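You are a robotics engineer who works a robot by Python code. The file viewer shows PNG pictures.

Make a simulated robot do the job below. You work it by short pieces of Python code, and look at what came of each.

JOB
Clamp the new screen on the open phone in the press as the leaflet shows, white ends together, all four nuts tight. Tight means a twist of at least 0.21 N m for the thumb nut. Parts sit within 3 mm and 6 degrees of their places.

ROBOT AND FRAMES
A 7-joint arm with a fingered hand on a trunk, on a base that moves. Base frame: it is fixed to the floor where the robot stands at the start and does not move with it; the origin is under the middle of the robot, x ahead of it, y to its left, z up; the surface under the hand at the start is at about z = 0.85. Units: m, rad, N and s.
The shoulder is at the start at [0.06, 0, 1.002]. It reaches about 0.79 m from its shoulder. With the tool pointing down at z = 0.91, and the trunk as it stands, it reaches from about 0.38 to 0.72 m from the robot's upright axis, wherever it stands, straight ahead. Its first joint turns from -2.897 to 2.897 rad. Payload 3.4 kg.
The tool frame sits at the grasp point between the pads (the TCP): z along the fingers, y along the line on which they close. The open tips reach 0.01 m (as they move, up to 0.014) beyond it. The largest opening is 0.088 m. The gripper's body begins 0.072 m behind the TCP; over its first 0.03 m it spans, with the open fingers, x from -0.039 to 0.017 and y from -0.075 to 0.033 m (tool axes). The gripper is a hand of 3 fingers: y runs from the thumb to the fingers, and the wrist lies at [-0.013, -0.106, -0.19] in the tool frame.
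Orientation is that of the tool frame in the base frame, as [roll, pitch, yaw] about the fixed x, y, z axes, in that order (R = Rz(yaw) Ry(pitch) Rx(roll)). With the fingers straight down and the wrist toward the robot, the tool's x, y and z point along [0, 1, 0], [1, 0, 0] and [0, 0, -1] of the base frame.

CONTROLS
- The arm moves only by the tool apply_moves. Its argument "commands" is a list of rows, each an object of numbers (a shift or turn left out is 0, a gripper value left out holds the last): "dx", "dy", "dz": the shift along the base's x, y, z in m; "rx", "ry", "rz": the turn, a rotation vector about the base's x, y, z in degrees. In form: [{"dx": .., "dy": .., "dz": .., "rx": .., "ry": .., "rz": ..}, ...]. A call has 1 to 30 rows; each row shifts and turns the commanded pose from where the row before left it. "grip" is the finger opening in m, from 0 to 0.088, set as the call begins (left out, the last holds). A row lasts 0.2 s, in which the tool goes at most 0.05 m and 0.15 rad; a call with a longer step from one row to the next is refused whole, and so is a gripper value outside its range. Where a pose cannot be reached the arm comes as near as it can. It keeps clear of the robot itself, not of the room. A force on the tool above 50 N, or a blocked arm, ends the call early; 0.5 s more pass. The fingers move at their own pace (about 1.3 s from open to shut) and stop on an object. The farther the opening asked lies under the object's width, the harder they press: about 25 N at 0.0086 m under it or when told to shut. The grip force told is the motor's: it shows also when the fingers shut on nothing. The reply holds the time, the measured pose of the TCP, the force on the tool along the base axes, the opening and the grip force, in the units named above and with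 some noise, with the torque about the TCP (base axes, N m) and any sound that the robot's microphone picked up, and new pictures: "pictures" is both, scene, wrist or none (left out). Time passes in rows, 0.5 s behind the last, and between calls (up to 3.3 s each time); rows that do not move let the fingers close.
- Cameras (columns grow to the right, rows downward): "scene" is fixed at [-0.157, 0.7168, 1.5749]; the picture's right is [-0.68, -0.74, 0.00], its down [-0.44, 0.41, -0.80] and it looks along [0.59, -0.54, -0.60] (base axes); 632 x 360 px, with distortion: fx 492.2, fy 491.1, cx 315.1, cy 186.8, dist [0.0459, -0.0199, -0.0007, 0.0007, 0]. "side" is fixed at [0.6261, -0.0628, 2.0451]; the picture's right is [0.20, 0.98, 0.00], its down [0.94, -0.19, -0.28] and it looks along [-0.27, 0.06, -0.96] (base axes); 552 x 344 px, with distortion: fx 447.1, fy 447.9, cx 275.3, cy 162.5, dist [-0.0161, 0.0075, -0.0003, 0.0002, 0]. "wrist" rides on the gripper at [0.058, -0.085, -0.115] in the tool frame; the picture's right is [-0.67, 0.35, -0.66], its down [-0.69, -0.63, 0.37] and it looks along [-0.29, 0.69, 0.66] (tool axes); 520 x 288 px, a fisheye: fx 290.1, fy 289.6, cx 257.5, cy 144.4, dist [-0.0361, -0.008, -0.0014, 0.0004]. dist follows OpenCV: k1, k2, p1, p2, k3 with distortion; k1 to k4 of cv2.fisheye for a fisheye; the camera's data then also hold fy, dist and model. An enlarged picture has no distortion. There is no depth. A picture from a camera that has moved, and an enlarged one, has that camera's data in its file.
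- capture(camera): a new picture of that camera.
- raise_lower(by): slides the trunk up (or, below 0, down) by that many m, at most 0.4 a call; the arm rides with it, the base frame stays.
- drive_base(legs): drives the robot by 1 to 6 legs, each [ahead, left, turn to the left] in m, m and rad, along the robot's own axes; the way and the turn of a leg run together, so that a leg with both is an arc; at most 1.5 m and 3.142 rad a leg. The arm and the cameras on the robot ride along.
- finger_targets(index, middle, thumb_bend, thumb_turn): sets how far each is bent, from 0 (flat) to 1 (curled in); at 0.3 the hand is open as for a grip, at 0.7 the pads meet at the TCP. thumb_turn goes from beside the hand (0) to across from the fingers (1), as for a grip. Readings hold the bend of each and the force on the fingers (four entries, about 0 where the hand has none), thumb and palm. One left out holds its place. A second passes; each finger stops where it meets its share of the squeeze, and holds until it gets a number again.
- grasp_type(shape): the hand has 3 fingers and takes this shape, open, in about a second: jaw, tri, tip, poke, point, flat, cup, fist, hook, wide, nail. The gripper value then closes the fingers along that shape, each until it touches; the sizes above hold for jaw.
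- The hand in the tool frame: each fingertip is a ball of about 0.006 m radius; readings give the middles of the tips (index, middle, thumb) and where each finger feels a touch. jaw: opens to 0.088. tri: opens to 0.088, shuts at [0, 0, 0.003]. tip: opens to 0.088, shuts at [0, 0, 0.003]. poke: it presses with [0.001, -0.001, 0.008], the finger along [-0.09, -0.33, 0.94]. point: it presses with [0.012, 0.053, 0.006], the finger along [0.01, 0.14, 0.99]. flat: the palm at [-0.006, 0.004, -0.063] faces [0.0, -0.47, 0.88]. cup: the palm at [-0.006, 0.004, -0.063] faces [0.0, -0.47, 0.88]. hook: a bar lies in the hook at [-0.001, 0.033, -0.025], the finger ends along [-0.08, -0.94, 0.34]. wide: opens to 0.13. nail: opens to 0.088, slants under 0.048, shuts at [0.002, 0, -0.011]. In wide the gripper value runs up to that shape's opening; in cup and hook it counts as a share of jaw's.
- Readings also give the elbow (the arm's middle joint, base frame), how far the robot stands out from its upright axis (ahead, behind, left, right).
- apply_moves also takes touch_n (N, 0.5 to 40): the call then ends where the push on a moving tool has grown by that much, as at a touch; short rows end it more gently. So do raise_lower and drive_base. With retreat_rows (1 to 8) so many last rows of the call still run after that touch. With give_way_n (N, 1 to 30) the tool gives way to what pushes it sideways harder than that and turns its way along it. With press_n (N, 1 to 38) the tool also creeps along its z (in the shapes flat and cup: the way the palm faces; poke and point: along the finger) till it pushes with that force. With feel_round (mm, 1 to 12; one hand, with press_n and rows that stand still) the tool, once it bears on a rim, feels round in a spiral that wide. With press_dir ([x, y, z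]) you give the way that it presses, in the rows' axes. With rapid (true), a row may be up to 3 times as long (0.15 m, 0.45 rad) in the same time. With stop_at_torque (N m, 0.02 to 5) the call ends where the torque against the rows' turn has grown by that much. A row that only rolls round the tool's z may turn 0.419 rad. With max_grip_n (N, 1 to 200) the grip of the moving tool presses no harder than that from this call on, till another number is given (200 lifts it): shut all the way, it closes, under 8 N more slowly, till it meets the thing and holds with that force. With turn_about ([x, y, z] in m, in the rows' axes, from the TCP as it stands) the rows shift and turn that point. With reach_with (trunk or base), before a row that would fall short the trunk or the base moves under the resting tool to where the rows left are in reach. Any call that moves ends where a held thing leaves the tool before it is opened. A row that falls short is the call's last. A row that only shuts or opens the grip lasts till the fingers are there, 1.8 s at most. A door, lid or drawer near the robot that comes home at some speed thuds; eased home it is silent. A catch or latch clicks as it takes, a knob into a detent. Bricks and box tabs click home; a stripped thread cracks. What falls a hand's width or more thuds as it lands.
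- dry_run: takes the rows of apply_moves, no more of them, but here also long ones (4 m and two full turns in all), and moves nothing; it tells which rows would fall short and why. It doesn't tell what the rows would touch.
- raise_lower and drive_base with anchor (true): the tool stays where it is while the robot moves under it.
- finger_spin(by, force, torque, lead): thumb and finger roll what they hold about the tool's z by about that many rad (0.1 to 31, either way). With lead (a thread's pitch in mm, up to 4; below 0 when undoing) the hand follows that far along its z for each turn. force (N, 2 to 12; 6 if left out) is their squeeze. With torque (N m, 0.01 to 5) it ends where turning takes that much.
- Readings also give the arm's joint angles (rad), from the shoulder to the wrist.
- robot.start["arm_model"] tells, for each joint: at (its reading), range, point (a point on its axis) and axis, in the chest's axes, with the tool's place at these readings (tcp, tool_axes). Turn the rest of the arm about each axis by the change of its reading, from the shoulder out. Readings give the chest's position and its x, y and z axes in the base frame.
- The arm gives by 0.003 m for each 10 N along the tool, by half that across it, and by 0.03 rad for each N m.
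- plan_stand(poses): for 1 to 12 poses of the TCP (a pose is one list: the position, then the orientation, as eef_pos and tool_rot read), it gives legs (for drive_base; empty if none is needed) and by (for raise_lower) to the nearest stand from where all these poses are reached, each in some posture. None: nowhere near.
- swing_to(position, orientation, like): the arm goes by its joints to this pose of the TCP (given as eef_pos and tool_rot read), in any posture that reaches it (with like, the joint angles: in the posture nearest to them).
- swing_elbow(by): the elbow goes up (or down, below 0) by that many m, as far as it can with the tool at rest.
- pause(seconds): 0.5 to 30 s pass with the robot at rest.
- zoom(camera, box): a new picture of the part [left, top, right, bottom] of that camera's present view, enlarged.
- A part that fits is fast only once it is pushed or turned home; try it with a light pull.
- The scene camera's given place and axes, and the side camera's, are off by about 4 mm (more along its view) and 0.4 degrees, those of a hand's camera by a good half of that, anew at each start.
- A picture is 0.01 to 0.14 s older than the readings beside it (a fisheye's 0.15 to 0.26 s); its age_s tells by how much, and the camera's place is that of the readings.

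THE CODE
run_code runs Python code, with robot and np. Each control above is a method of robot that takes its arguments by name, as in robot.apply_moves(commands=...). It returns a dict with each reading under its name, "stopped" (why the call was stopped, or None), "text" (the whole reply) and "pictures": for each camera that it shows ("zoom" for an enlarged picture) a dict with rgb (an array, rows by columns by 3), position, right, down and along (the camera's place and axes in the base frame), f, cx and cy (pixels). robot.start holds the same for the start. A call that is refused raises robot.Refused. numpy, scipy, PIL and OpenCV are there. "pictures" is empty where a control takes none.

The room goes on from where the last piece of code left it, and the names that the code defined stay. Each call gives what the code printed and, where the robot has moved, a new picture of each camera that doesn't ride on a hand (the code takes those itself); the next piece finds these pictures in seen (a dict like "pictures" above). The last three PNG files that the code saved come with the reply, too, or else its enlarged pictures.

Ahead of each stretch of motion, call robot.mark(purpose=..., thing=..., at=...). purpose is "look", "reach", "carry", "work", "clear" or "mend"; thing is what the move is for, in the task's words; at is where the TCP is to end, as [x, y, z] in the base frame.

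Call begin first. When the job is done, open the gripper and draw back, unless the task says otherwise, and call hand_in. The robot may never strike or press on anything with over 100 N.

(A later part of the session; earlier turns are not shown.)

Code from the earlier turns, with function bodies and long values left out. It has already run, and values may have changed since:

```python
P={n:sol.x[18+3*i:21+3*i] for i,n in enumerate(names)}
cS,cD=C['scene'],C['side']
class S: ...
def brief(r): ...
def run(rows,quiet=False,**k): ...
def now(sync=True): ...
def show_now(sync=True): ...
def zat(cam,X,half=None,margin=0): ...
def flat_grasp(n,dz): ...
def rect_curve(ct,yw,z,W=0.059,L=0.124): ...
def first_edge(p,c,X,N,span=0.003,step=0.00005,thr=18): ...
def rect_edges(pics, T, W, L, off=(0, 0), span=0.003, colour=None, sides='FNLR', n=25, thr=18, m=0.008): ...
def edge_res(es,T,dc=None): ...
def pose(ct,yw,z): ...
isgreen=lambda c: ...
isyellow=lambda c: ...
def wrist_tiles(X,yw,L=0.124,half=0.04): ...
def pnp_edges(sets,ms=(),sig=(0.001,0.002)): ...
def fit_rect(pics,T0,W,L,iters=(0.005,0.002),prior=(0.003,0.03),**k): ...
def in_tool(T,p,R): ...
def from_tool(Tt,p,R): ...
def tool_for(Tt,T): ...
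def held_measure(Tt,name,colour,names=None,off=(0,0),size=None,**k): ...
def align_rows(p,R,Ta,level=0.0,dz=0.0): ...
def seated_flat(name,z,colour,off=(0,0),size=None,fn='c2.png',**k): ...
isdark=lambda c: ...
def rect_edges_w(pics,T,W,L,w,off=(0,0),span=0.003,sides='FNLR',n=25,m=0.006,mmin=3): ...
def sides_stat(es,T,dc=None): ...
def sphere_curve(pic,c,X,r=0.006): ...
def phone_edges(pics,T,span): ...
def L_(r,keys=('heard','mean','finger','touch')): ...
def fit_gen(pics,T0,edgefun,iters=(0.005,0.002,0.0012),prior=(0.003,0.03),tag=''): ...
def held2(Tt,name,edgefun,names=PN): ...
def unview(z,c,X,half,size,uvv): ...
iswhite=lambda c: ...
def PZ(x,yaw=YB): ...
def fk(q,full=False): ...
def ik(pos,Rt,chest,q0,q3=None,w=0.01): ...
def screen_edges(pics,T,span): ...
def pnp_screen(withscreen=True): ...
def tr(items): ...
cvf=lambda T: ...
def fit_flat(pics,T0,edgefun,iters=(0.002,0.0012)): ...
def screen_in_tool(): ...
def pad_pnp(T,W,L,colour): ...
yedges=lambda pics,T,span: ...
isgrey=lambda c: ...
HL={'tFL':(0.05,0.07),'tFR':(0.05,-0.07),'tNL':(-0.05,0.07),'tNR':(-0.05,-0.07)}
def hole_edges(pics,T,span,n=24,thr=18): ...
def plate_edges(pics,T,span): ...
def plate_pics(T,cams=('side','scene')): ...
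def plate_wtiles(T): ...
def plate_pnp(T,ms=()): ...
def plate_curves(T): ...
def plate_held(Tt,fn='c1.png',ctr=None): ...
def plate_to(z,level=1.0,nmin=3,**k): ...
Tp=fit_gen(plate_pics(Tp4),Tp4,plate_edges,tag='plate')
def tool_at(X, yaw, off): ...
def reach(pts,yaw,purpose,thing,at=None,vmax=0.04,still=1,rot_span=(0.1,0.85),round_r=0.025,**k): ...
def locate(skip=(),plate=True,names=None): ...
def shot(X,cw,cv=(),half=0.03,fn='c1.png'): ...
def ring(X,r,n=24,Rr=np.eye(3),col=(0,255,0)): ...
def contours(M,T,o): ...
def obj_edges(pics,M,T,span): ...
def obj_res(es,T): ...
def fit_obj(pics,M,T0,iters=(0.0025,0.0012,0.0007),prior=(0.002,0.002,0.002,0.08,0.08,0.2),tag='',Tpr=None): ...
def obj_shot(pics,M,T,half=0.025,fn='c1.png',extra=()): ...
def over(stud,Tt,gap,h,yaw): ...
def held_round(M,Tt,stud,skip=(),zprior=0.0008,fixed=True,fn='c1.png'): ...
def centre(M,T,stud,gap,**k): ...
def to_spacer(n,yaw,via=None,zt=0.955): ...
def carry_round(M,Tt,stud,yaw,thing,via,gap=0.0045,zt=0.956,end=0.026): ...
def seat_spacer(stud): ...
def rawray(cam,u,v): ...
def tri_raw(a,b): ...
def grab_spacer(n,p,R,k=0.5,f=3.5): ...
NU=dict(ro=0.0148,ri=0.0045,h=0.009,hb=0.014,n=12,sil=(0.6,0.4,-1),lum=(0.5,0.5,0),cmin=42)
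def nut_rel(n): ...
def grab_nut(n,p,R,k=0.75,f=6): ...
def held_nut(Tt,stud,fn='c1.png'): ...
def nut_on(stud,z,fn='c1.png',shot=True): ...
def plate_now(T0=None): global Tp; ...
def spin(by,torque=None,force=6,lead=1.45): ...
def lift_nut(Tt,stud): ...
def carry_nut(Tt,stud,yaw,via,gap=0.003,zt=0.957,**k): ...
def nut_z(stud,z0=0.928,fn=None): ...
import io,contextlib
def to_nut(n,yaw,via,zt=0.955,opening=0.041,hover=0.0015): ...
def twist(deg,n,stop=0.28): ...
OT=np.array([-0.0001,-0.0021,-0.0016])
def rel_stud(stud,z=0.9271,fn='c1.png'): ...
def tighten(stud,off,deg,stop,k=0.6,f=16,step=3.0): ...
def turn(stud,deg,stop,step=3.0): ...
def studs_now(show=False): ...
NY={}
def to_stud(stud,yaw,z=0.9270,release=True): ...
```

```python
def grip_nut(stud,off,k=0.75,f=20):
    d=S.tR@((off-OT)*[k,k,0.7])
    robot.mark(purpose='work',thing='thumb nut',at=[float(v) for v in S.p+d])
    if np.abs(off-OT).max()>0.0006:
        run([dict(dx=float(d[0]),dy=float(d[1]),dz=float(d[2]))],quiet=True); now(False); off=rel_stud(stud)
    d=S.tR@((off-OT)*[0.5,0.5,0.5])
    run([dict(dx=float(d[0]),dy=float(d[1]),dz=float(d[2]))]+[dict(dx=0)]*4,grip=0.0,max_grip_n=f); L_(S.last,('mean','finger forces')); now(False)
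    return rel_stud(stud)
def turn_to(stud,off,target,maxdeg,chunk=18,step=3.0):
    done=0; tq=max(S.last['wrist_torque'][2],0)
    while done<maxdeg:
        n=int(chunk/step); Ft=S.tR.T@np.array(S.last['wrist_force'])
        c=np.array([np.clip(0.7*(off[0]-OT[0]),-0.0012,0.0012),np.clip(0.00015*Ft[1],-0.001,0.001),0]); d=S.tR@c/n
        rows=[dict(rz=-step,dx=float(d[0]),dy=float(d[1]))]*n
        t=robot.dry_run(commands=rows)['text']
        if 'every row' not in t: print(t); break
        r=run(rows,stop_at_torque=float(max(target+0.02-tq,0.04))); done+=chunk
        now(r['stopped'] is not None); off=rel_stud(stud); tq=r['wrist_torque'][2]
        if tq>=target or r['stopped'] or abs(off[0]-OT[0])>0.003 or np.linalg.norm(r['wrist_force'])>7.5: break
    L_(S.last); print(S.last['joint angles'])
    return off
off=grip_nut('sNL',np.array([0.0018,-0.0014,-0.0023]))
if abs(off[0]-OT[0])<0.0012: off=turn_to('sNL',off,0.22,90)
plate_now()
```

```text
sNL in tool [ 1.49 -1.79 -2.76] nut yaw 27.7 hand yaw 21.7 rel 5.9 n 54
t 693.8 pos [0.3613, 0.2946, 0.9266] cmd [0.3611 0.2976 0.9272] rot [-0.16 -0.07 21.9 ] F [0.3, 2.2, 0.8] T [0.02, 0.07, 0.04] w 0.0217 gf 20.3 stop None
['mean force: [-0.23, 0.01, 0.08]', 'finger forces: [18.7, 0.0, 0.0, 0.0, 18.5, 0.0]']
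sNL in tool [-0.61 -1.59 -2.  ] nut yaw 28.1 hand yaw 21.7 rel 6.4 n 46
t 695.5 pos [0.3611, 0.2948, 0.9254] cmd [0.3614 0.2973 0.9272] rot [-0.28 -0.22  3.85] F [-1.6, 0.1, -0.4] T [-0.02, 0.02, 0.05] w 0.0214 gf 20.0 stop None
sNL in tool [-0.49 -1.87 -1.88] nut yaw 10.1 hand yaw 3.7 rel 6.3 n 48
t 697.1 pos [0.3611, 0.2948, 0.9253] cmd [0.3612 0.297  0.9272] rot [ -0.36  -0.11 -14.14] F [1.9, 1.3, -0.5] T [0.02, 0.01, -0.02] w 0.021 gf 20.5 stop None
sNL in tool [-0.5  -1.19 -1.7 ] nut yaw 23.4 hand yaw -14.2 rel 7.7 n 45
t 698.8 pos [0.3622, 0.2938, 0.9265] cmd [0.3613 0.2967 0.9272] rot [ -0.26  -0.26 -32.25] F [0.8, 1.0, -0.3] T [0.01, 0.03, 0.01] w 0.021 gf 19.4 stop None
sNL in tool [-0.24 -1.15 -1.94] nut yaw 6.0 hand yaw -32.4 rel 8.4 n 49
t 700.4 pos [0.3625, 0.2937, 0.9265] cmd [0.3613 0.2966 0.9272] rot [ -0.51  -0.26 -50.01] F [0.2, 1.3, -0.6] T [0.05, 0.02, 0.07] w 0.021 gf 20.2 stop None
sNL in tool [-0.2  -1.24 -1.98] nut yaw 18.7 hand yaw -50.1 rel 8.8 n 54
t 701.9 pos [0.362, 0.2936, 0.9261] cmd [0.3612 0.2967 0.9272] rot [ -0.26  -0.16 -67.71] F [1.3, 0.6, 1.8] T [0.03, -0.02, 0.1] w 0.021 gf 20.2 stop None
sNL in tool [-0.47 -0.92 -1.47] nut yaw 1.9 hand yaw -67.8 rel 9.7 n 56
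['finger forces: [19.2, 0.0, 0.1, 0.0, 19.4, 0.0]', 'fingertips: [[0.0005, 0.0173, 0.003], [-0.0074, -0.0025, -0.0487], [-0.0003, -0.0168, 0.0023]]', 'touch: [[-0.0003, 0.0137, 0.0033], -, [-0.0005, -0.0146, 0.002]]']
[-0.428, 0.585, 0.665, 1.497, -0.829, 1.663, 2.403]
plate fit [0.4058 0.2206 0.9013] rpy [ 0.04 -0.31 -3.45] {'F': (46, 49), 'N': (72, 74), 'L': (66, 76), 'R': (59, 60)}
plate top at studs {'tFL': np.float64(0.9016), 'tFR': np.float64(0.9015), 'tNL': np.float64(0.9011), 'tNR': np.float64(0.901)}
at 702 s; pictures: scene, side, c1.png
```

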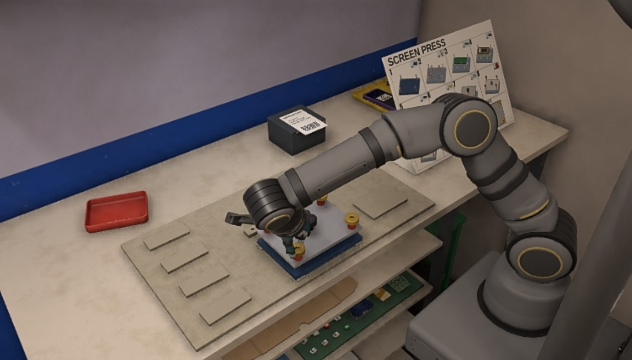

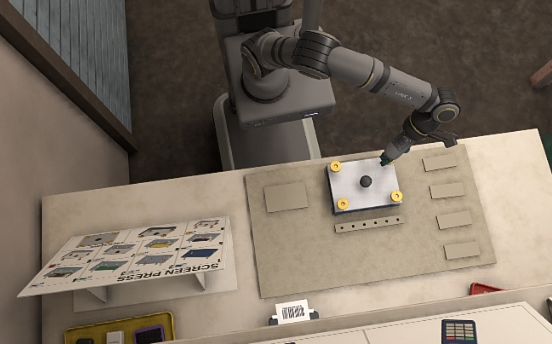

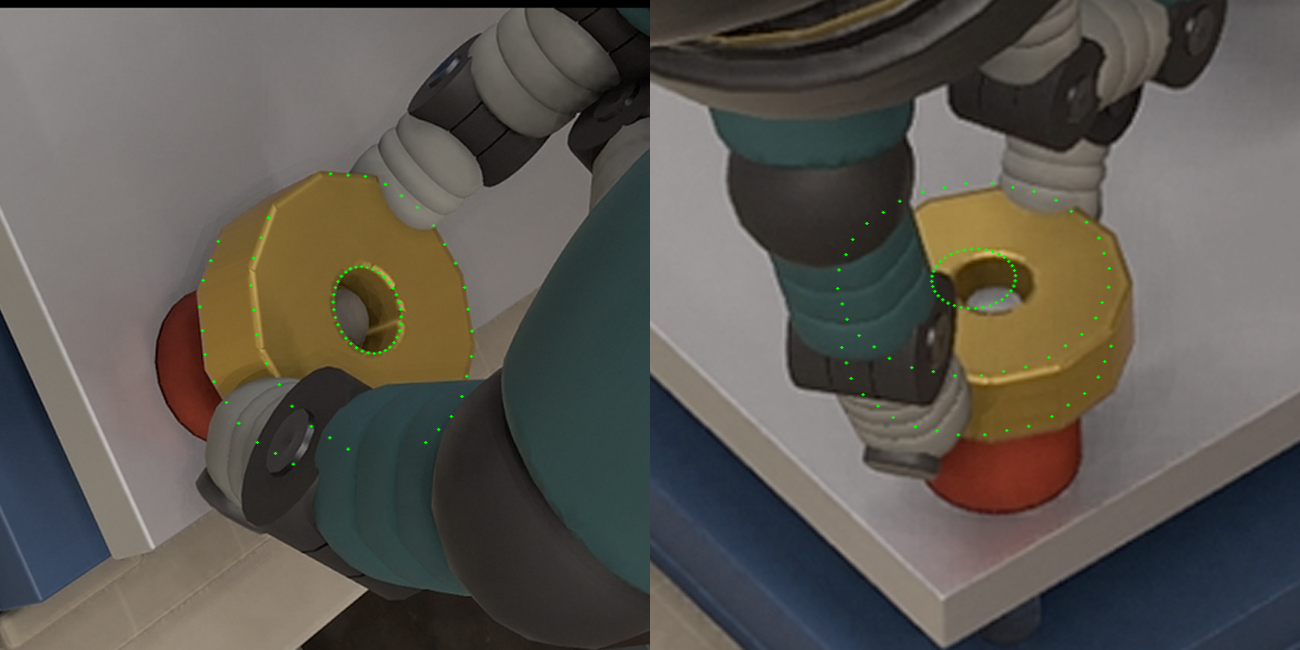

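```python
spin(1.8,0.18,force=12,lead=1.5)
off=rel_stud('sNL'); plate_now()
```

```text
['time_s: 710.7', 'eef_pos: [0.3609, 0.2931, 0.9266]', 'wrist_force: [0.1, -0.8, 0.4]', 'wrist_torque: [0.0, 0.02, 0.0]', 'grip_width: 0.0286', 'grasp_force: 0.1', 'finger forces: [0.0, 0.0, 0.0, 0.0, 0.0, 0.1]', 'fingertips: [[0.0061, 0.0207, 0.0034], [-0.007, -0.0021, -0.0426], [-0.0056, -0.0217, 0.0036]]', 'joint angles: [-0.431, 0.586, 0.663, 1.492, -0.826, 1.67, 2.409]', 'fingers rolled: 1.745', 'strokes: 4'] None
tool [0.361  0.2942 0.9265] err mm [-0.13 -2.43 -0.67] rot [ -0.21  -0.26 -68.43]
sNL in tool [ 0.   -0.86 -0.49] nut yaw 25.0 hand yaw -68.4 rel 3.5 n 64
plate fit [0.4057 0.2207 0.9012] rpy [-0.04 -0.39 -3.46] {'F': (42, 49), 'N': (69, 73), 'L': (66, 75), 'R': (56, 59)}
plate top at studs {'tFL': np.float64(0.9015), 'tFR': np.float64(0.9016), 'tNL': np.float64(0.9008), 'tNR': np.float64(0.901)}
at 711 s; pictures: scene, side, c1.png
```

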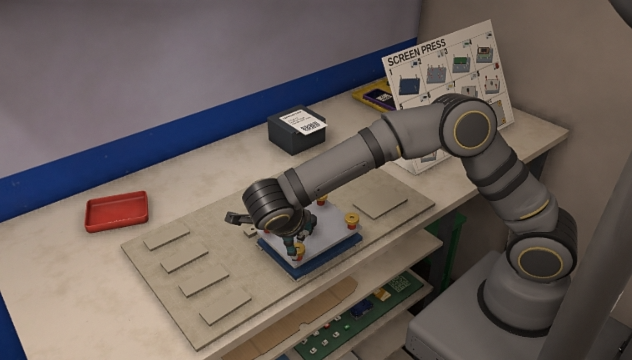

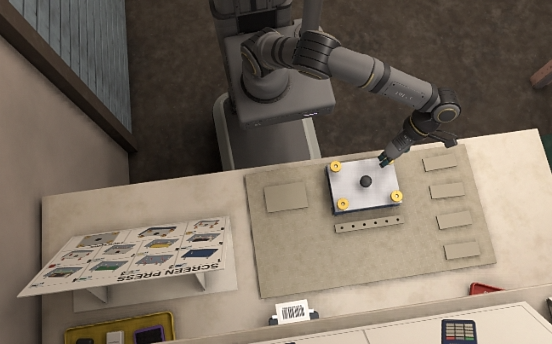

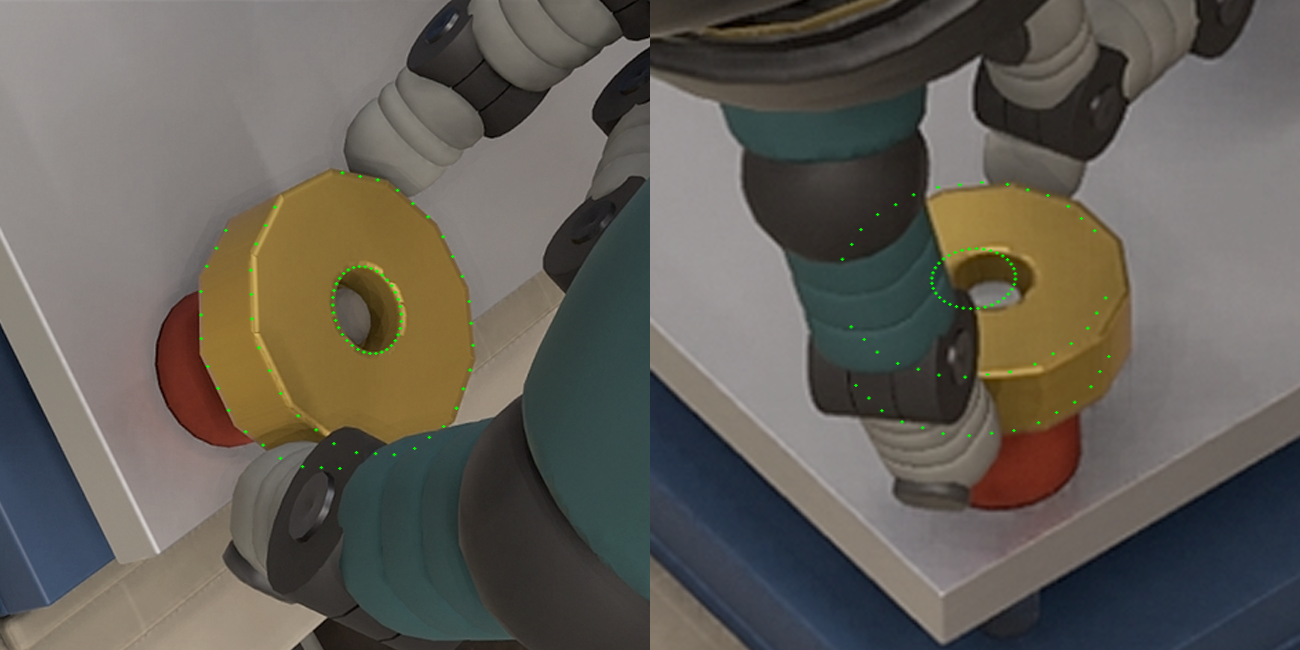

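```python
off=to_stud('sFR',43)
studs_now(); plate_now()
for s in('sFL','sNL','sFR'): nut_z(s,0.9268)
```

```text
Traceback (most recent call last):
  File "code182", line 1, in <module>
    off=to_stud('sFR',43)
  File "code178", line 6, in to_stud
    reach([[S.p[0],S.p[1],0.957],[tg[0],tg[1],0.957],tg],yaw,'reach','thumb nut',round_r=0.02,rot_span=(0.15,0.85),vmax=0.035)
    ~~~~~^^^^^^^^^^^^^^^^^^^^^^^^^^^^^^^^^^^^^^^^^^^^^^^^^^^^^^^^^^^^^^^^^^^^^^^^^^^^^^^^^^^^^^^^^^^^^^^^^^^^^^^^^^^^^^^^^^^^^
  File "code114", line 12, in reach
    t=robot.dry_run(commands=rows)['text']
      ~~~~~~~~~~~~~^^^^^^^^^^^^^^^
Refused: the rows must be a list of 1 to 30 entries
at 712 s; pictures: scene, side
```

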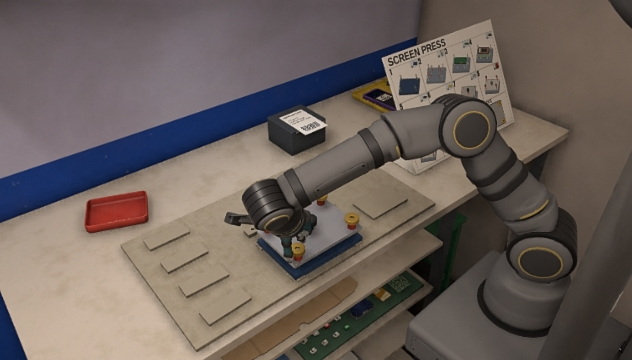

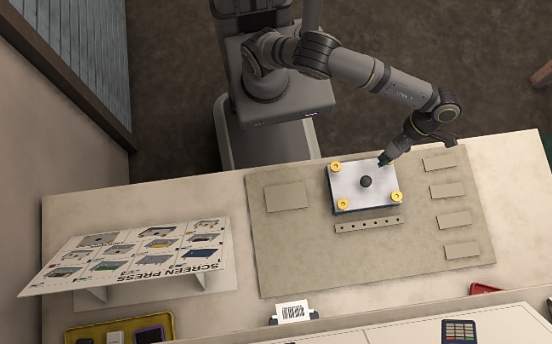

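```python
off=to_stud('sFR',13,release=False)
studs_now(); plate_now()
for s in('sFL','sNL','sFR'): nut_z(s,0.9268)
```

```text
t 717.6 pos [0.4512, 0.1468, 0.9279] cmd [0.453  0.1483 0.9261] rot [ 0.08  0.28 13.25] F [0.4, -0.5, -0.5] T [0.0, -0.02, -0.03] w 0.0401 gf 0.1 stop None
tool [0.4521 0.1477 0.9266] err mm [-0.95 -0.68  0.49] rot [ 0.07  0.22 13.21]
[0.265, 0.066, 0.529, 2.089, -0.127, 0.356, 0.124]
sFR in tool [-0.04  0.41  0.54] nut yaw 12.5 hand yaw 13.2 rel -0.7 n 54
sFL [0.4589 0.2875] moved [-0.41 -0.14] yaw 1.9 n 54
sFR [0.4508 0.148 ] moved [-0.03  0.27] yaw 13.1 n 9
sNL [0.359  0.2933] moved [ 0.13 -0.29] yaw 25.5 n 51
sNR [0.351 0.154] moved [-0.02  0.56] yaw 27.1 n 0
plate fit [0.4057 0.2206 0.9012] rpy [ 0.   -0.28 -3.4 ] {'F': (47, 75), 'N': (68, 69), 'L': (65, 75), 'R': (21, 22)}
plate top at studs {'tFL': np.float64(0.9014), 'tFR': np.float64(0.9014), 'tNL': np.float64(0.9009), 'tNR': np.float64(0.9009)}
sFL scene z 0.92726 xy [0.16 0.29] yaw 2.4 n 65
sFL side z 0.92726 xy [0.41 0.12] yaw 2.3 n 57
sNL scene z 0.92682 xy [0.16 0.3 ] yaw 25.7 n 64
sNL side z 0.92682 xy [0.21 0.28] yaw 25.8 n 57
sFR scene z 0.92763 xy [ 0.14 -0.18] yaw 14.3 n 49
sFR side z 0.92763 xy [0.56 0.16] yaw 13.1 n 10
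at 718 s; pictures: scene, side, c1.png
```

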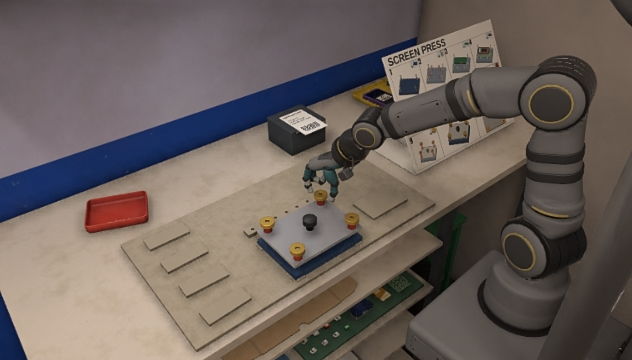

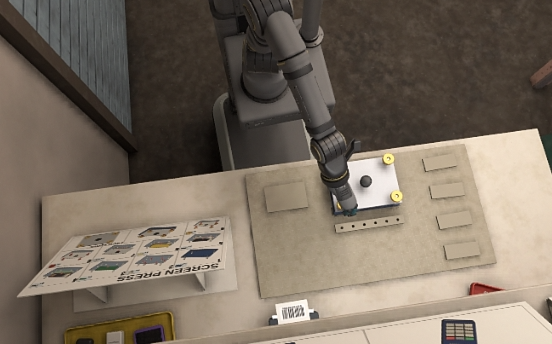

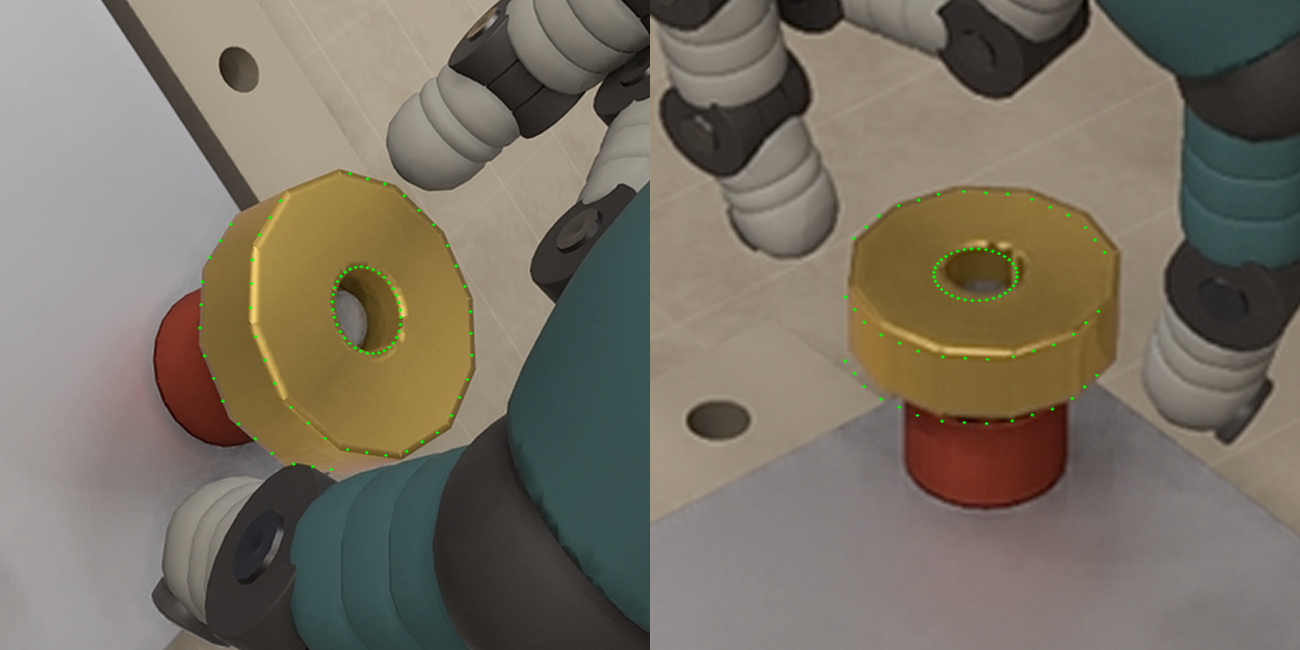

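```python
P['sFR']=np.array([0.4508,0.1477,0.9235]); P['sNR']=np.array([0.3510,0.1535,0.9235])
def centre_on(stud,off,k=0.8):
    d=S.tR@((off-OT)*[k,k,0.8])
    robot.mark(purpose='work',thing='thumb nut',at=[float(v) for v in S.p+d])
    run([dict(dx=float(d[0]),dy=float(d[1]),dz=float(d[2]))],quiet=True); now(False)
    return rel_stud(stud)
off=centre_on('sFR',off)
if np.abs(off-OT).max()<0.0016:
    spin(4.0,0.18,force=12,lead=1.5)
    off=rel_stud('sFR'); nut_z('sFR',0.9268); plate_now()
```

```text
sFR in tool [-0.22 -1.08  0.24] nut yaw 12.8 hand yaw 13.2 rel -0.4 n 48
at 718 s; pictures: scene, side, c1.png
```

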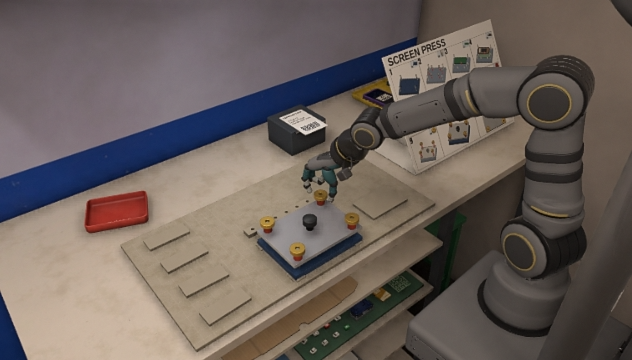

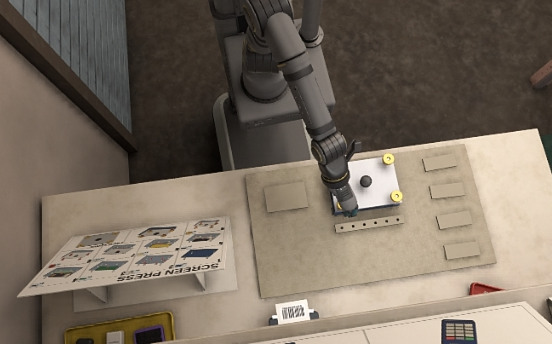

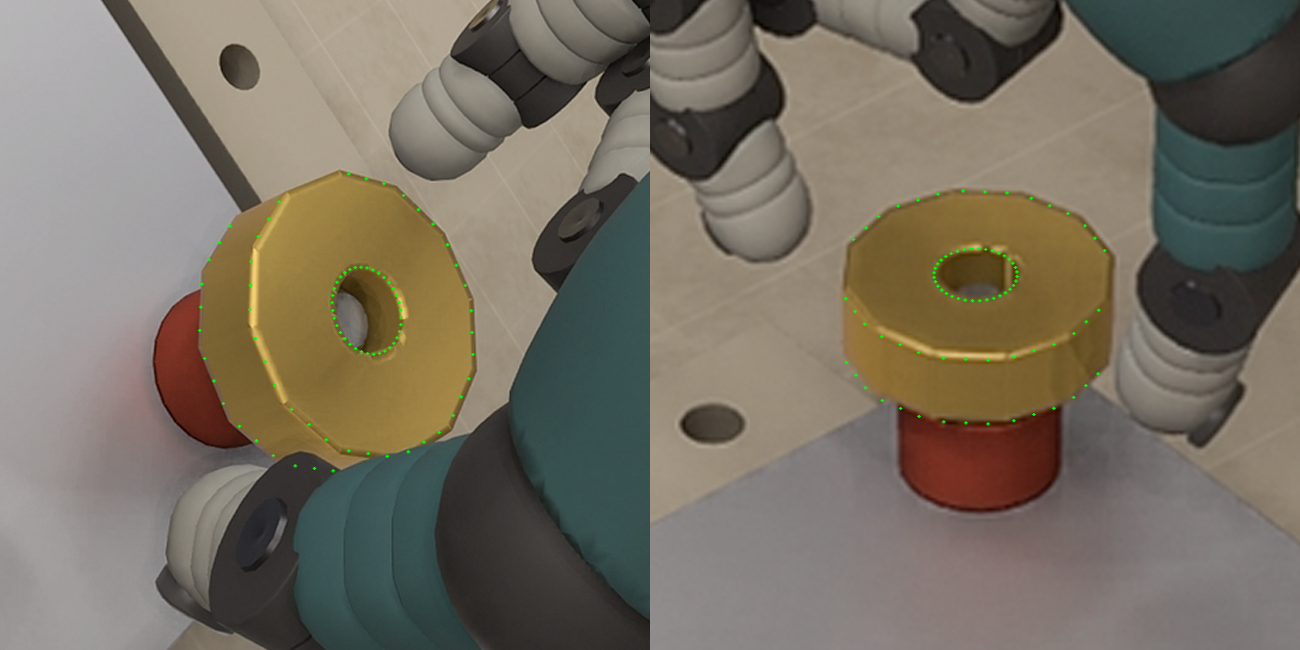

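```python
run([dict(dx=0.0003,dz=-0.0013)],quiet=True)
spin(4.0,0.18,force=12,lead=1.5)
off=rel_stud('sFR'); nut_z('sFR',0.9268); plate_now()
```

```text
['time_s: 741.7', 'eef_pos: [0.4546, 0.1484, 0.9246]', 'wrist_force: [0.0, 0.2, -0.1]', 'mean force: [0.38, 0.38, -0.19]', 'wrist_torque: [0.01, -0.01, -0.04]', 'grip_width: 0.0248', 'grasp_force: 0.1', 'finger forces: [0.0, 0.1, 0.0, 0.0, 0.0, 0.0]', 'fingertips: [[0.0084, 0.0204, 0.0038], [-0.007, -0.0017, -0.0421], [-0.0083, -0.0218, 0.0034]]', 'joint angles: [0.257, 0.082, 0.524, 2.086, -0.155, 0.347, 0.148]', 'fingers rolled: 4.084', 'strokes: 10'] None
tool [0.4537 0.147  0.9237] err mm [-1.6  -1.83  0.59] rot [ 0.07  0.11 13.16]
sFR in tool [ 0.07 -2.58 -2.94] nut yaw 14.7 hand yaw 13.2 rel 1.5 n 54
sFR scene z 0.92705 xy [0.14 0.04] yaw 0.1 n 50
sFR side z 0.92705 xy [0.42 0.46] yaw 13.8 n 9
plate fit [0.4057 0.2206 0.9011] rpy [ 0.07 -0.22 -3.48] {'F': (48, 72), 'N': (68, 69), 'L': (68, 75), 'R': (25, 25)}
plate top at studs {'tFL': np.float64(0.9014), 'tFR': np.float64(0.9012), 'tNL': np.float64(0.901), 'tNR': np.float64(0.9008)}
at 742 s; pictures: scene, side, c1.png
```

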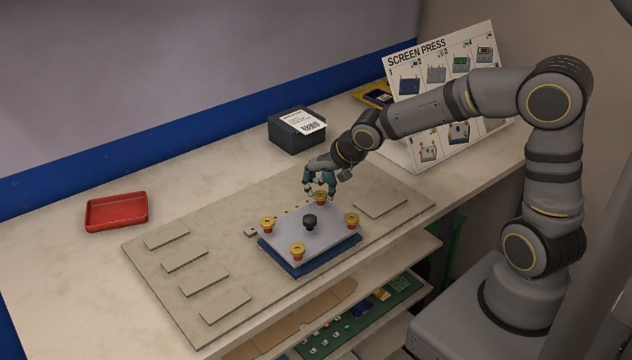

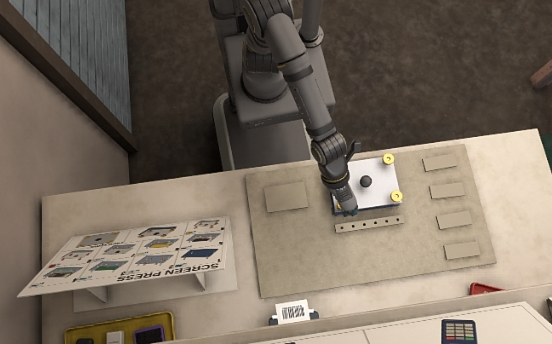

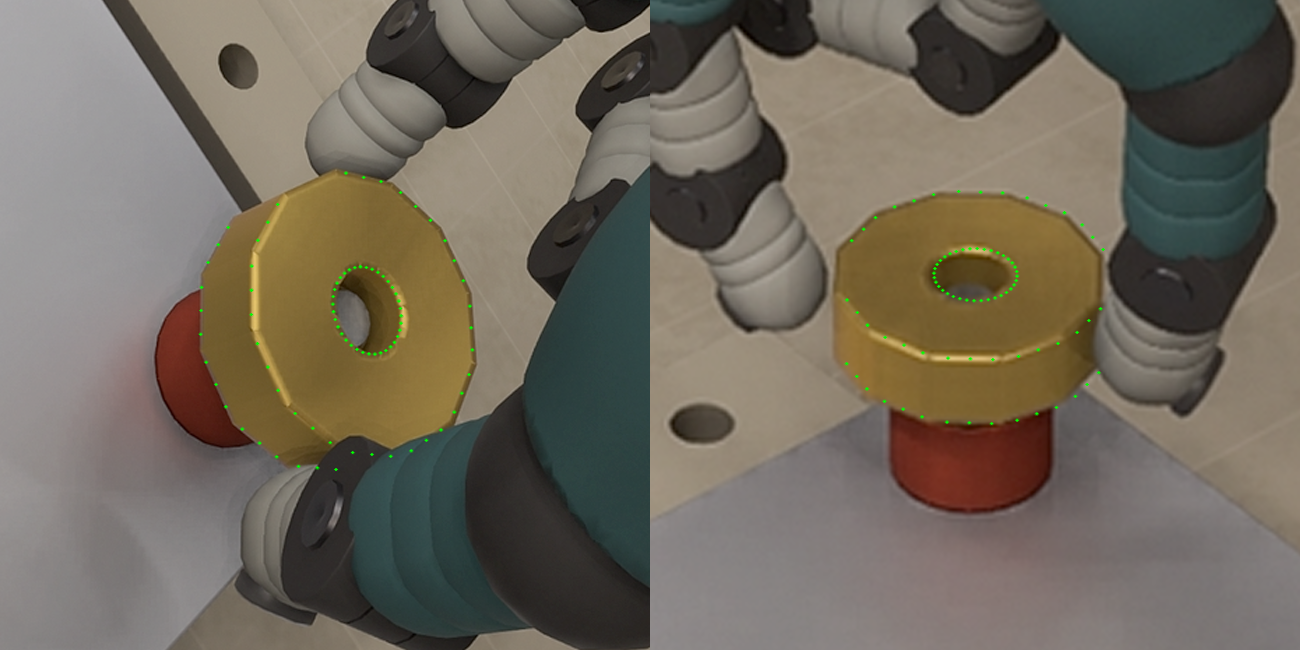

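```python
print(off, OT, P)
print(rel_stud('sFR'))
```

```text
[ 0.0001 -0.0026 -0.0029] [-0.0001 -0.0021 -0.0016] {'cFL': array([0.479 , 0.3061, 0.8746]), 'cNL': array([0.3478, 0.3139, 0.8751]), 'cNR': array([0.3365, 0.1396, 0.8751]), 'hFL': array([0.4458, 0.2565, 0.8751]), 'hFR': array([0.4413, 0.1846, 0.875 ]), 'hL': array([0.412 , 0.2911, 0.875 ]), 'hNL': array([0.3741, 0.261 , 0.875 ]), 'hNR': array([0.3696, 0.1891, 0.875 ]), 'hR': array([0.4034, 0.1545, 0.875 ]), 'n1': array([0.5697, 0.3147, 0.8754]), 'n2': array([0.563 , 0.1817, 0.8754]), 'n3': array([0.5575, 0.1401, 0.8754]), 'n4': array([0.5965, 0.0373, 0.8754]), 'p1': array([0.5149, 0.2911, 0.888 ]), 'p2': array([0.5131, 0.2613, 0.888 ]), 'p3': array([0.5114, 0.2315, 0.888 ]), 'p4': array([0.5095, 0.2016, 0.888 ]), 'p5': array([0.5078, 0.1717, 0.888 ]), 'p6': array([0.5058, 0.1416, 0.888 ]), 'r1': array([0.4133, 0.3573, 0.8735]), 'r2': array([0.6373, 0.1821, 0.8735]), 'r3': array([0.5269, 0.0109, 0.8735]), 'r4': array([ 0.6031, -0.0839,  0.8735]), 'sFL': array([0.4589, 0.2875, 0.9235]), 'sFR': array([0.4508, 0.1477, 0.9235]), 'sNL': array([0.359 , 0.2933, 0.9235]), 'sNR': array([0.351 , 0.1535, 0.9235]), 'tFL': array([0.4483, 0.0841, 0.8763]), 'tFR': array([ 0.4397, -0.0557,  0.8763]), 'tNL': array([0.3483, 0.0905, 0.8763]), 'tNR': array([ 0.3396, -0.0491,  0.8763]), 'qhFR': array([0.4413, 0.1846, 0.8915]), 'qhR': array([0.4034, 0.1545, 0.8915]), 'qhNR': array([0.3696, 0.1891, 0.8915]), 'qhNL': array([0.3741, 0.261 , 0.8915]), 'qhFL': array([0.4458, 0.2565, 0.8916]), 'qhL': array([0.412 , 0.2911, 0.8915]), 'k1': array([0.5153, 0.2912, 0.872 ]), 'k2': array([0.5134, 0.2611, 0.872 ]), 'k3': array([0.5115, 0.2313, 0.872 ]), 'k4': array([0.5097, 0.2013, 0.872 ]), 'k5': array([0.5079, 0.1713, 0.872 ]), 'k6': array([0.5061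, 0.1413, 0.872 ])}
sFR in tool [ 0.11 -2.64 -3.01] nut yaw 14.4 hand yaw 13.2 rel 1.3 n 55
[ 0.0001 -0.0026 -0.003 ]
at 742 s; pictures: c1.png
```

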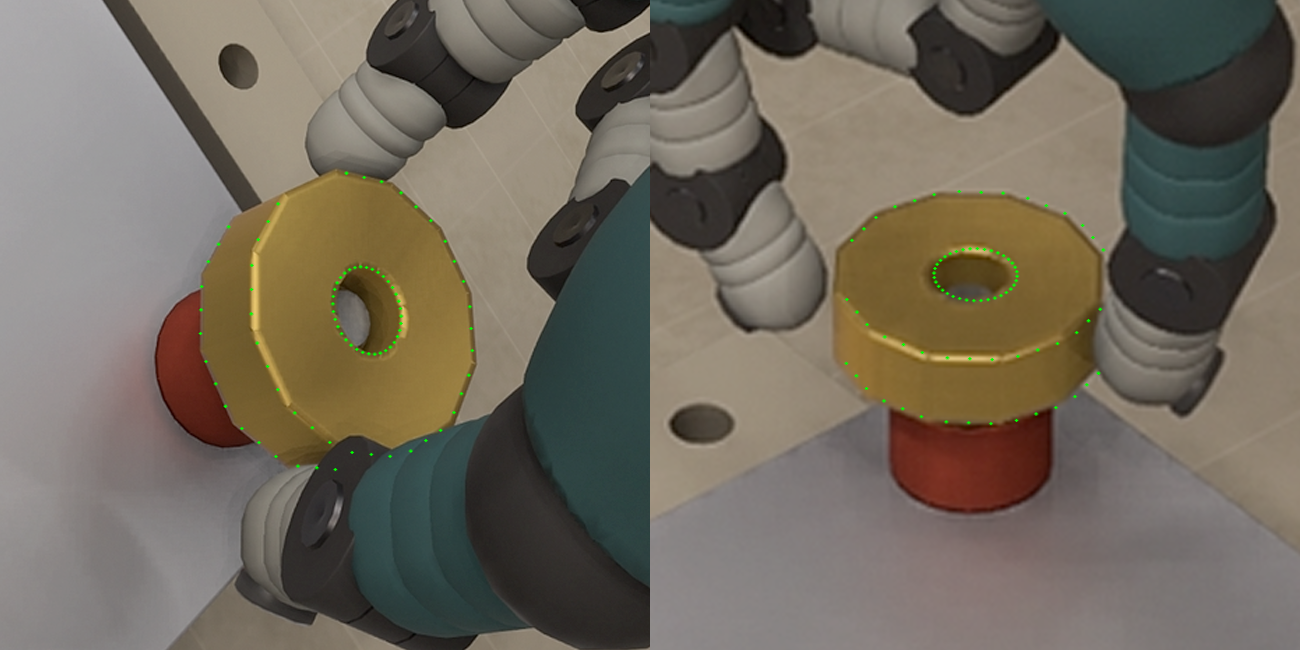

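```python
off=grip_nut('sFR',off)
off=turn_to('sFR',off,0.24,36)
```

```text
sFR in tool [ 0.01 -2.34 -2.87] nut yaw 14.9 hand yaw 13.2 rel 1.7 n 51
t 744.4 pos [0.4526, 0.1487, 0.926] cmd [0.4531 0.1471 0.9252] rot [-0.09  0.26 13.36] F [-0.1, 3.2, -0.6] T [0.02, 0.04, 0.01] w 0.022 gf 20.1 stop None
['mean force: [-0.09, 2.77, -0.25]', 'finger forces: [17.7, 0.0, 0.0, 0.0, 17.3, 0.1]']
sFR in tool [-1.34 -1.9  -1.95] nut yaw 14.5 hand yaw 13.3 rel 1.2 n 45
t 746.2 pos [0.4527, 0.1474, 0.9246] cmd [0.4534 0.1462 0.9252] rot [ 0.12  0.14 -4.69] F [-0.1, -0.4, -0.2] T [0.03, -0.01, 0.08] w 0.0238 gf 18.6 stop None
sFR in tool [ 0.48 -2.19 -2.77] nut yaw 14.3 hand yaw -4.9 rel -10.8 n 48
t 748.2 pos [0.4535, 0.1467, 0.9257] cmd [0.4535 0.1467 0.9252] rot [ -0.33   0.1  -22.16] F [-0.4, -2.4, 0.2] T [-0.01, 0.02, 0.24] w 0.0204 gf 19.5 stop None
sFR in tool [ 0.88 -2.44 -2.44] nut yaw 7.2 hand yaw -22.3 rel -0.5 n 48
['finger forces: [19.4, 0.0, 0.0, 0.1, 19.4, 0.0]', 'fingertips: [[-0.0004, 0.0161, 0.0032], [-0.0077, -0.0024, -0.0501], [-0.0005, -0.0186, 0.0023]]', 'touch: [[-0.0013, 0.0128, 0.0031], -, [0.001, -0.0148, 0.0022]]']
[-0.037, 0.148, 0.421, 2.004, -0.853, 0.724, 1.407]
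at 748 s; pictures: scene, side, c1.png
```

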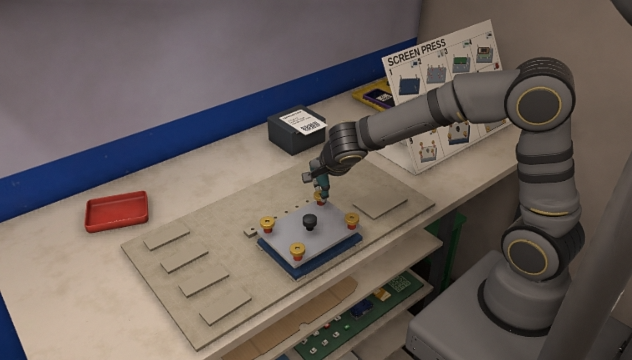

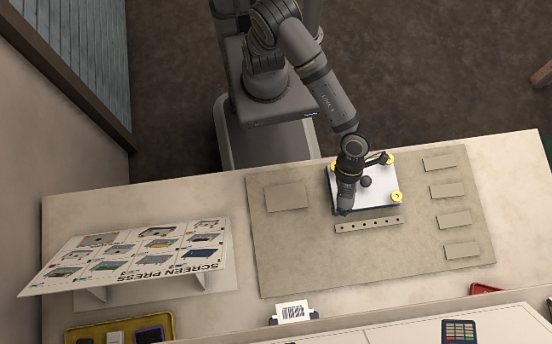

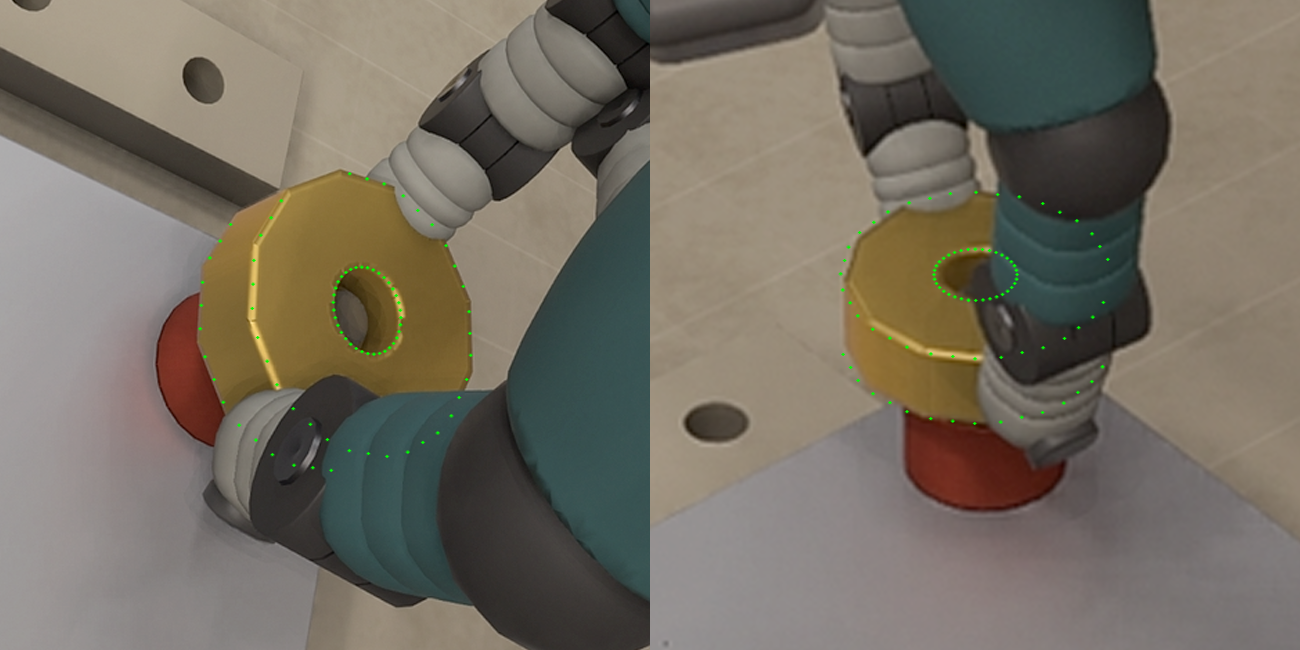

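```python
r=run([dict(rz=-2.5)]*4,stop_at_torque=0.12); print(r['text']); now(False); off=rel_stud('sFR')
```

```text
t 749.6 pos [0.453, 0.1471, 0.9259] cmd [0.4535 0.1467 0.9252] rot [  0.06   0.2  -32.42] F [-2.2, -2.5, -0.4] T [-0.02, -0.02, 0.26] w 0.0204 gf 20.4 stop None
time_s: 749.6
eef_pos: [0.453, 0.1471, 0.9259]
tool_rot: [-3.138, 0.0, 1.005]
wrist_force: [-2.2, -2.5, -0.4]
wrist_torque: [-0.02, -0.02, 0.26]
grip_width: 0.0204
grasp_force: 20.4
shape: tip
bend: [0.6, 1.0, 0.6, 1.0]
finger forces: [18.7, 0.1, 0.0, 0.1, 19.7, 0.1]
fingertips: [[0.0012, 0.0161, 0.0031], [-0.0077, -0.0024, -0.0501], [0.0005, -0.0184, 0.0019]]
touch: [[0.0008, 0.0141, 0.0028], -, [0.0018, -0.0153, 0.0019]]
joint angles: [-0.086, 0.194, 0.414, 1.948, -0.871, 0.864, 1.581]
elbow: [0.1148, 0.0493, 1.2492]
joints allow a turn about the tool's z of: [1.92, -0.524]
trunk travel left (down, up): [-0.473, 0.117]
robot x, y, heading: [-0.0248, 0.0292, 0.006]
stands out: [0.516, 0.255, 0.272, 0.272]
chest position: [-0.0256, 0.029, 0.9993]
chest axes: [[1.0, 0.0, 0.0004], [0.0, 1.0, -0.0005], [-0.0004, 0.0005, 1.0]]
sFR in tool [ 0.7  -1.42 -1.9 ] nut yaw 0.5 hand yaw -32.5 rel 3.0 n 54
at 750 s; pictures: scene, side, c1.png
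```

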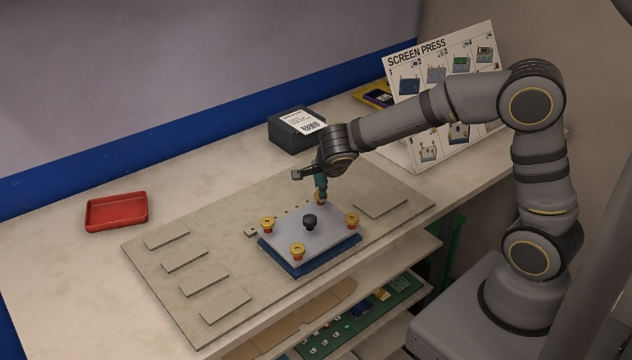

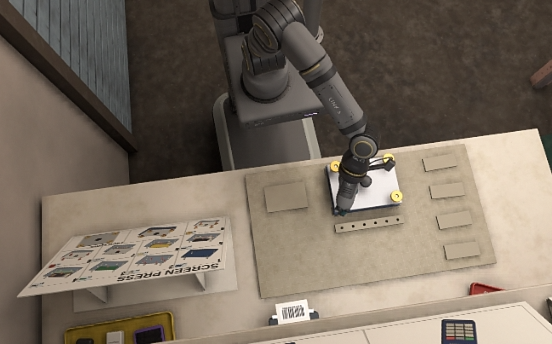

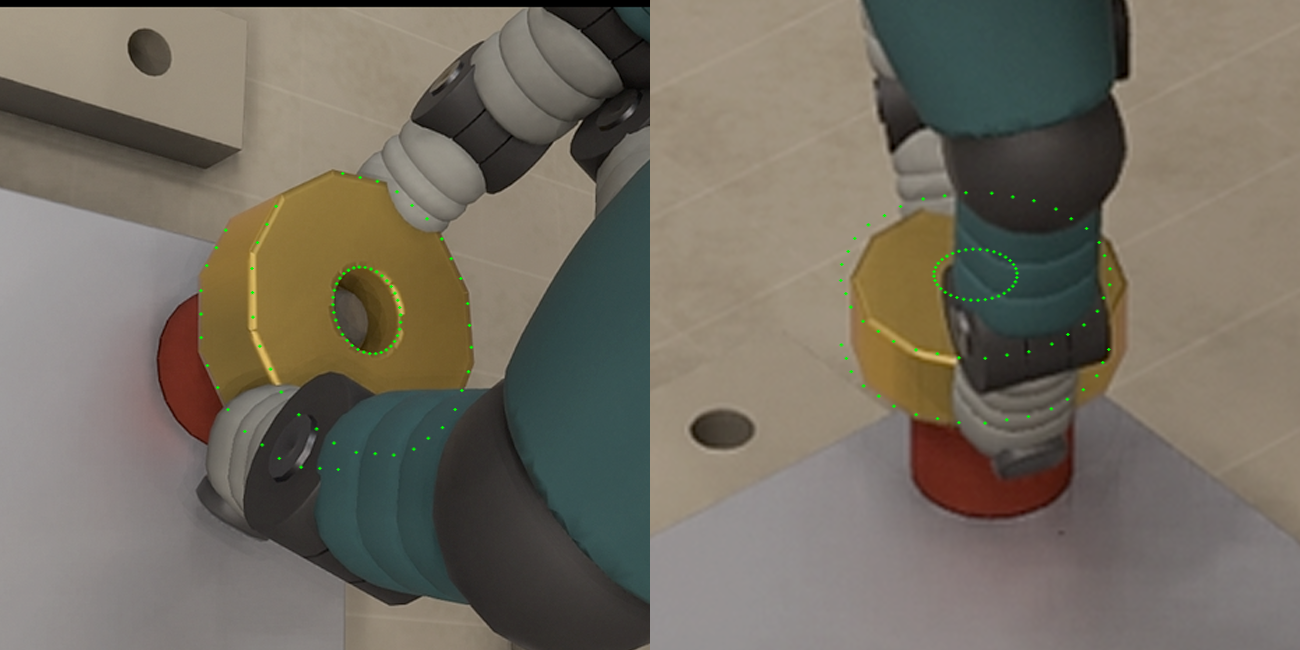

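```python
off=to_stud('sNR',27)
studs_now()
```

```text
t 755.3 pos [0.3547, 0.1541, 0.9254] cmd [0.353  0.1546 0.9261] rot [ 0.01  0.22 26.94] F [0.5, -0.1, -0.1] T [-0.02, 0.02, 0.03] w 0.0419 gf 0.0 stop None
tool [0.3538 0.1536 0.9247] err mm [ 0.85 -1.02 -1.39] rot [ 0.04  0.16 26.84]
[-0.466, -0.271, -0.171, 2.431, 0.19, 0.351, -0.342]
sNR in tool [ 0.63 -2.69 -2.2 ] nut yaw 28.8 hand yaw 26.8 rel 1.9 n 52
sFL [0.4589 0.2875] moved [ 0.04 -0.01] yaw 2.0 n 54
sFR [0.4509 0.1476] moved [ 0.1 -0.1] yaw 1.4 n 57
sNL [0.3591 0.2933] moved [0.02 0.02] yaw 25.7 n 52
sNR [0.351  0.1539] moved [-0.04  0.45] yaw 27.1 n 9
at 755 s; pictures: scene, side, c1.png
```

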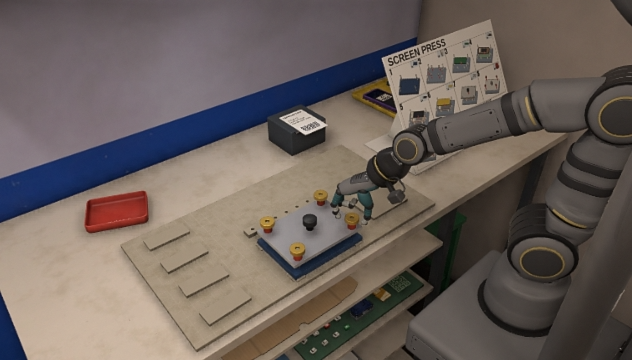

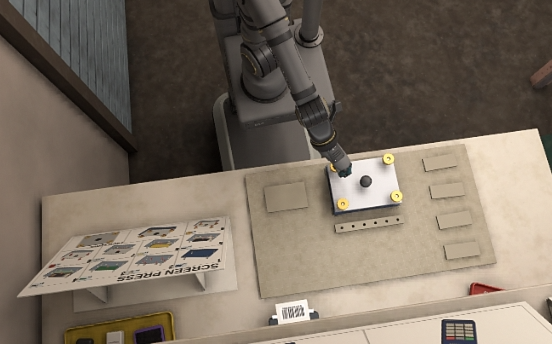

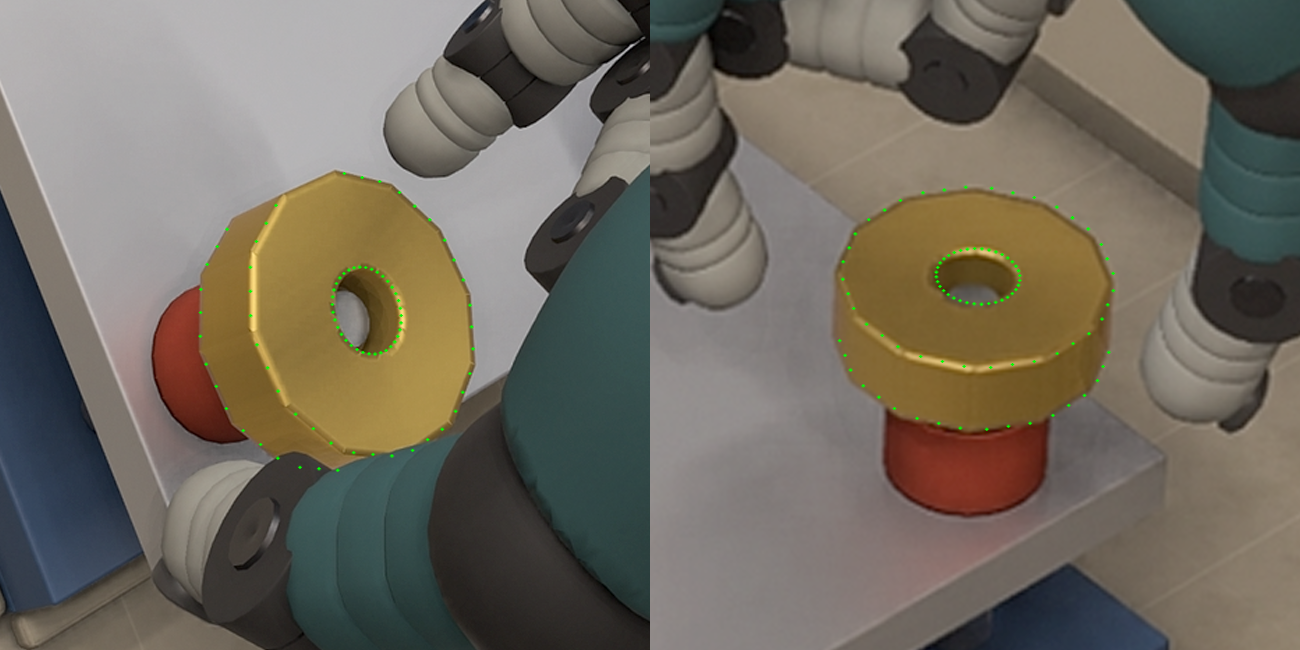

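```python
P['sNR'][:2]=[0.351,0.1535]
robot.mark(purpose='work',thing='thumb nut',at=[float(v) for v in S.p])
r=spin(3.2,torque=0.18,force=12,lead=1.0)
off=rel_stud('sNR'); nut_z('sNR',0.9265)
```

```text
['time_s: 790.0', 'eef_pos: [0.3545, 0.1547, 0.9231]', 'wrist_force: [-0.5, -0.5, -0.1]', 'mean force: [0.11, 0.25, 0.21]', 'wrist_torque: [0.0, -0.01, 0.04]', 'grip_width: 0.0346', 'grasp_force: 0.0', 'finger forces: [0.0, 0.0, 0.0, 0.1, 0.1, 0.0]', 'fingertips: [[0.0004, 0.0227, 0.0046], [-0.0074, -0.0043, -0.0399], [-0.0004, -0.0257, 0.0018]]', 'joint angles: [-0.747, 0.08, -0.705, 2.098, 0.808, 1.072, -1.897]', 'fingers rolled: 2.251', 'strokes: 5', 'stopped: the twist at the wrist rose to the torque asked for'] the twist at the wrist rose to the torque asked for
tool [0.3556 0.1542 0.9241] err mm [ 2.6  -0.42 -1.99] rot [-0.22  0.45 86.2 ]
sNR in tool [ 3.17 -3.39 -4.51] nut yaw 1.2 hand yaw 86.2 rel 5.0 n 69
sNR scene z 0.92652 xy [0.16 0.06] yaw 1.5 n 61
sNR side z 0.92652 xy [-0.14 -0.16] yaw 3.3 n 6
at 790 s; pictures: scene, side, c1.png
```

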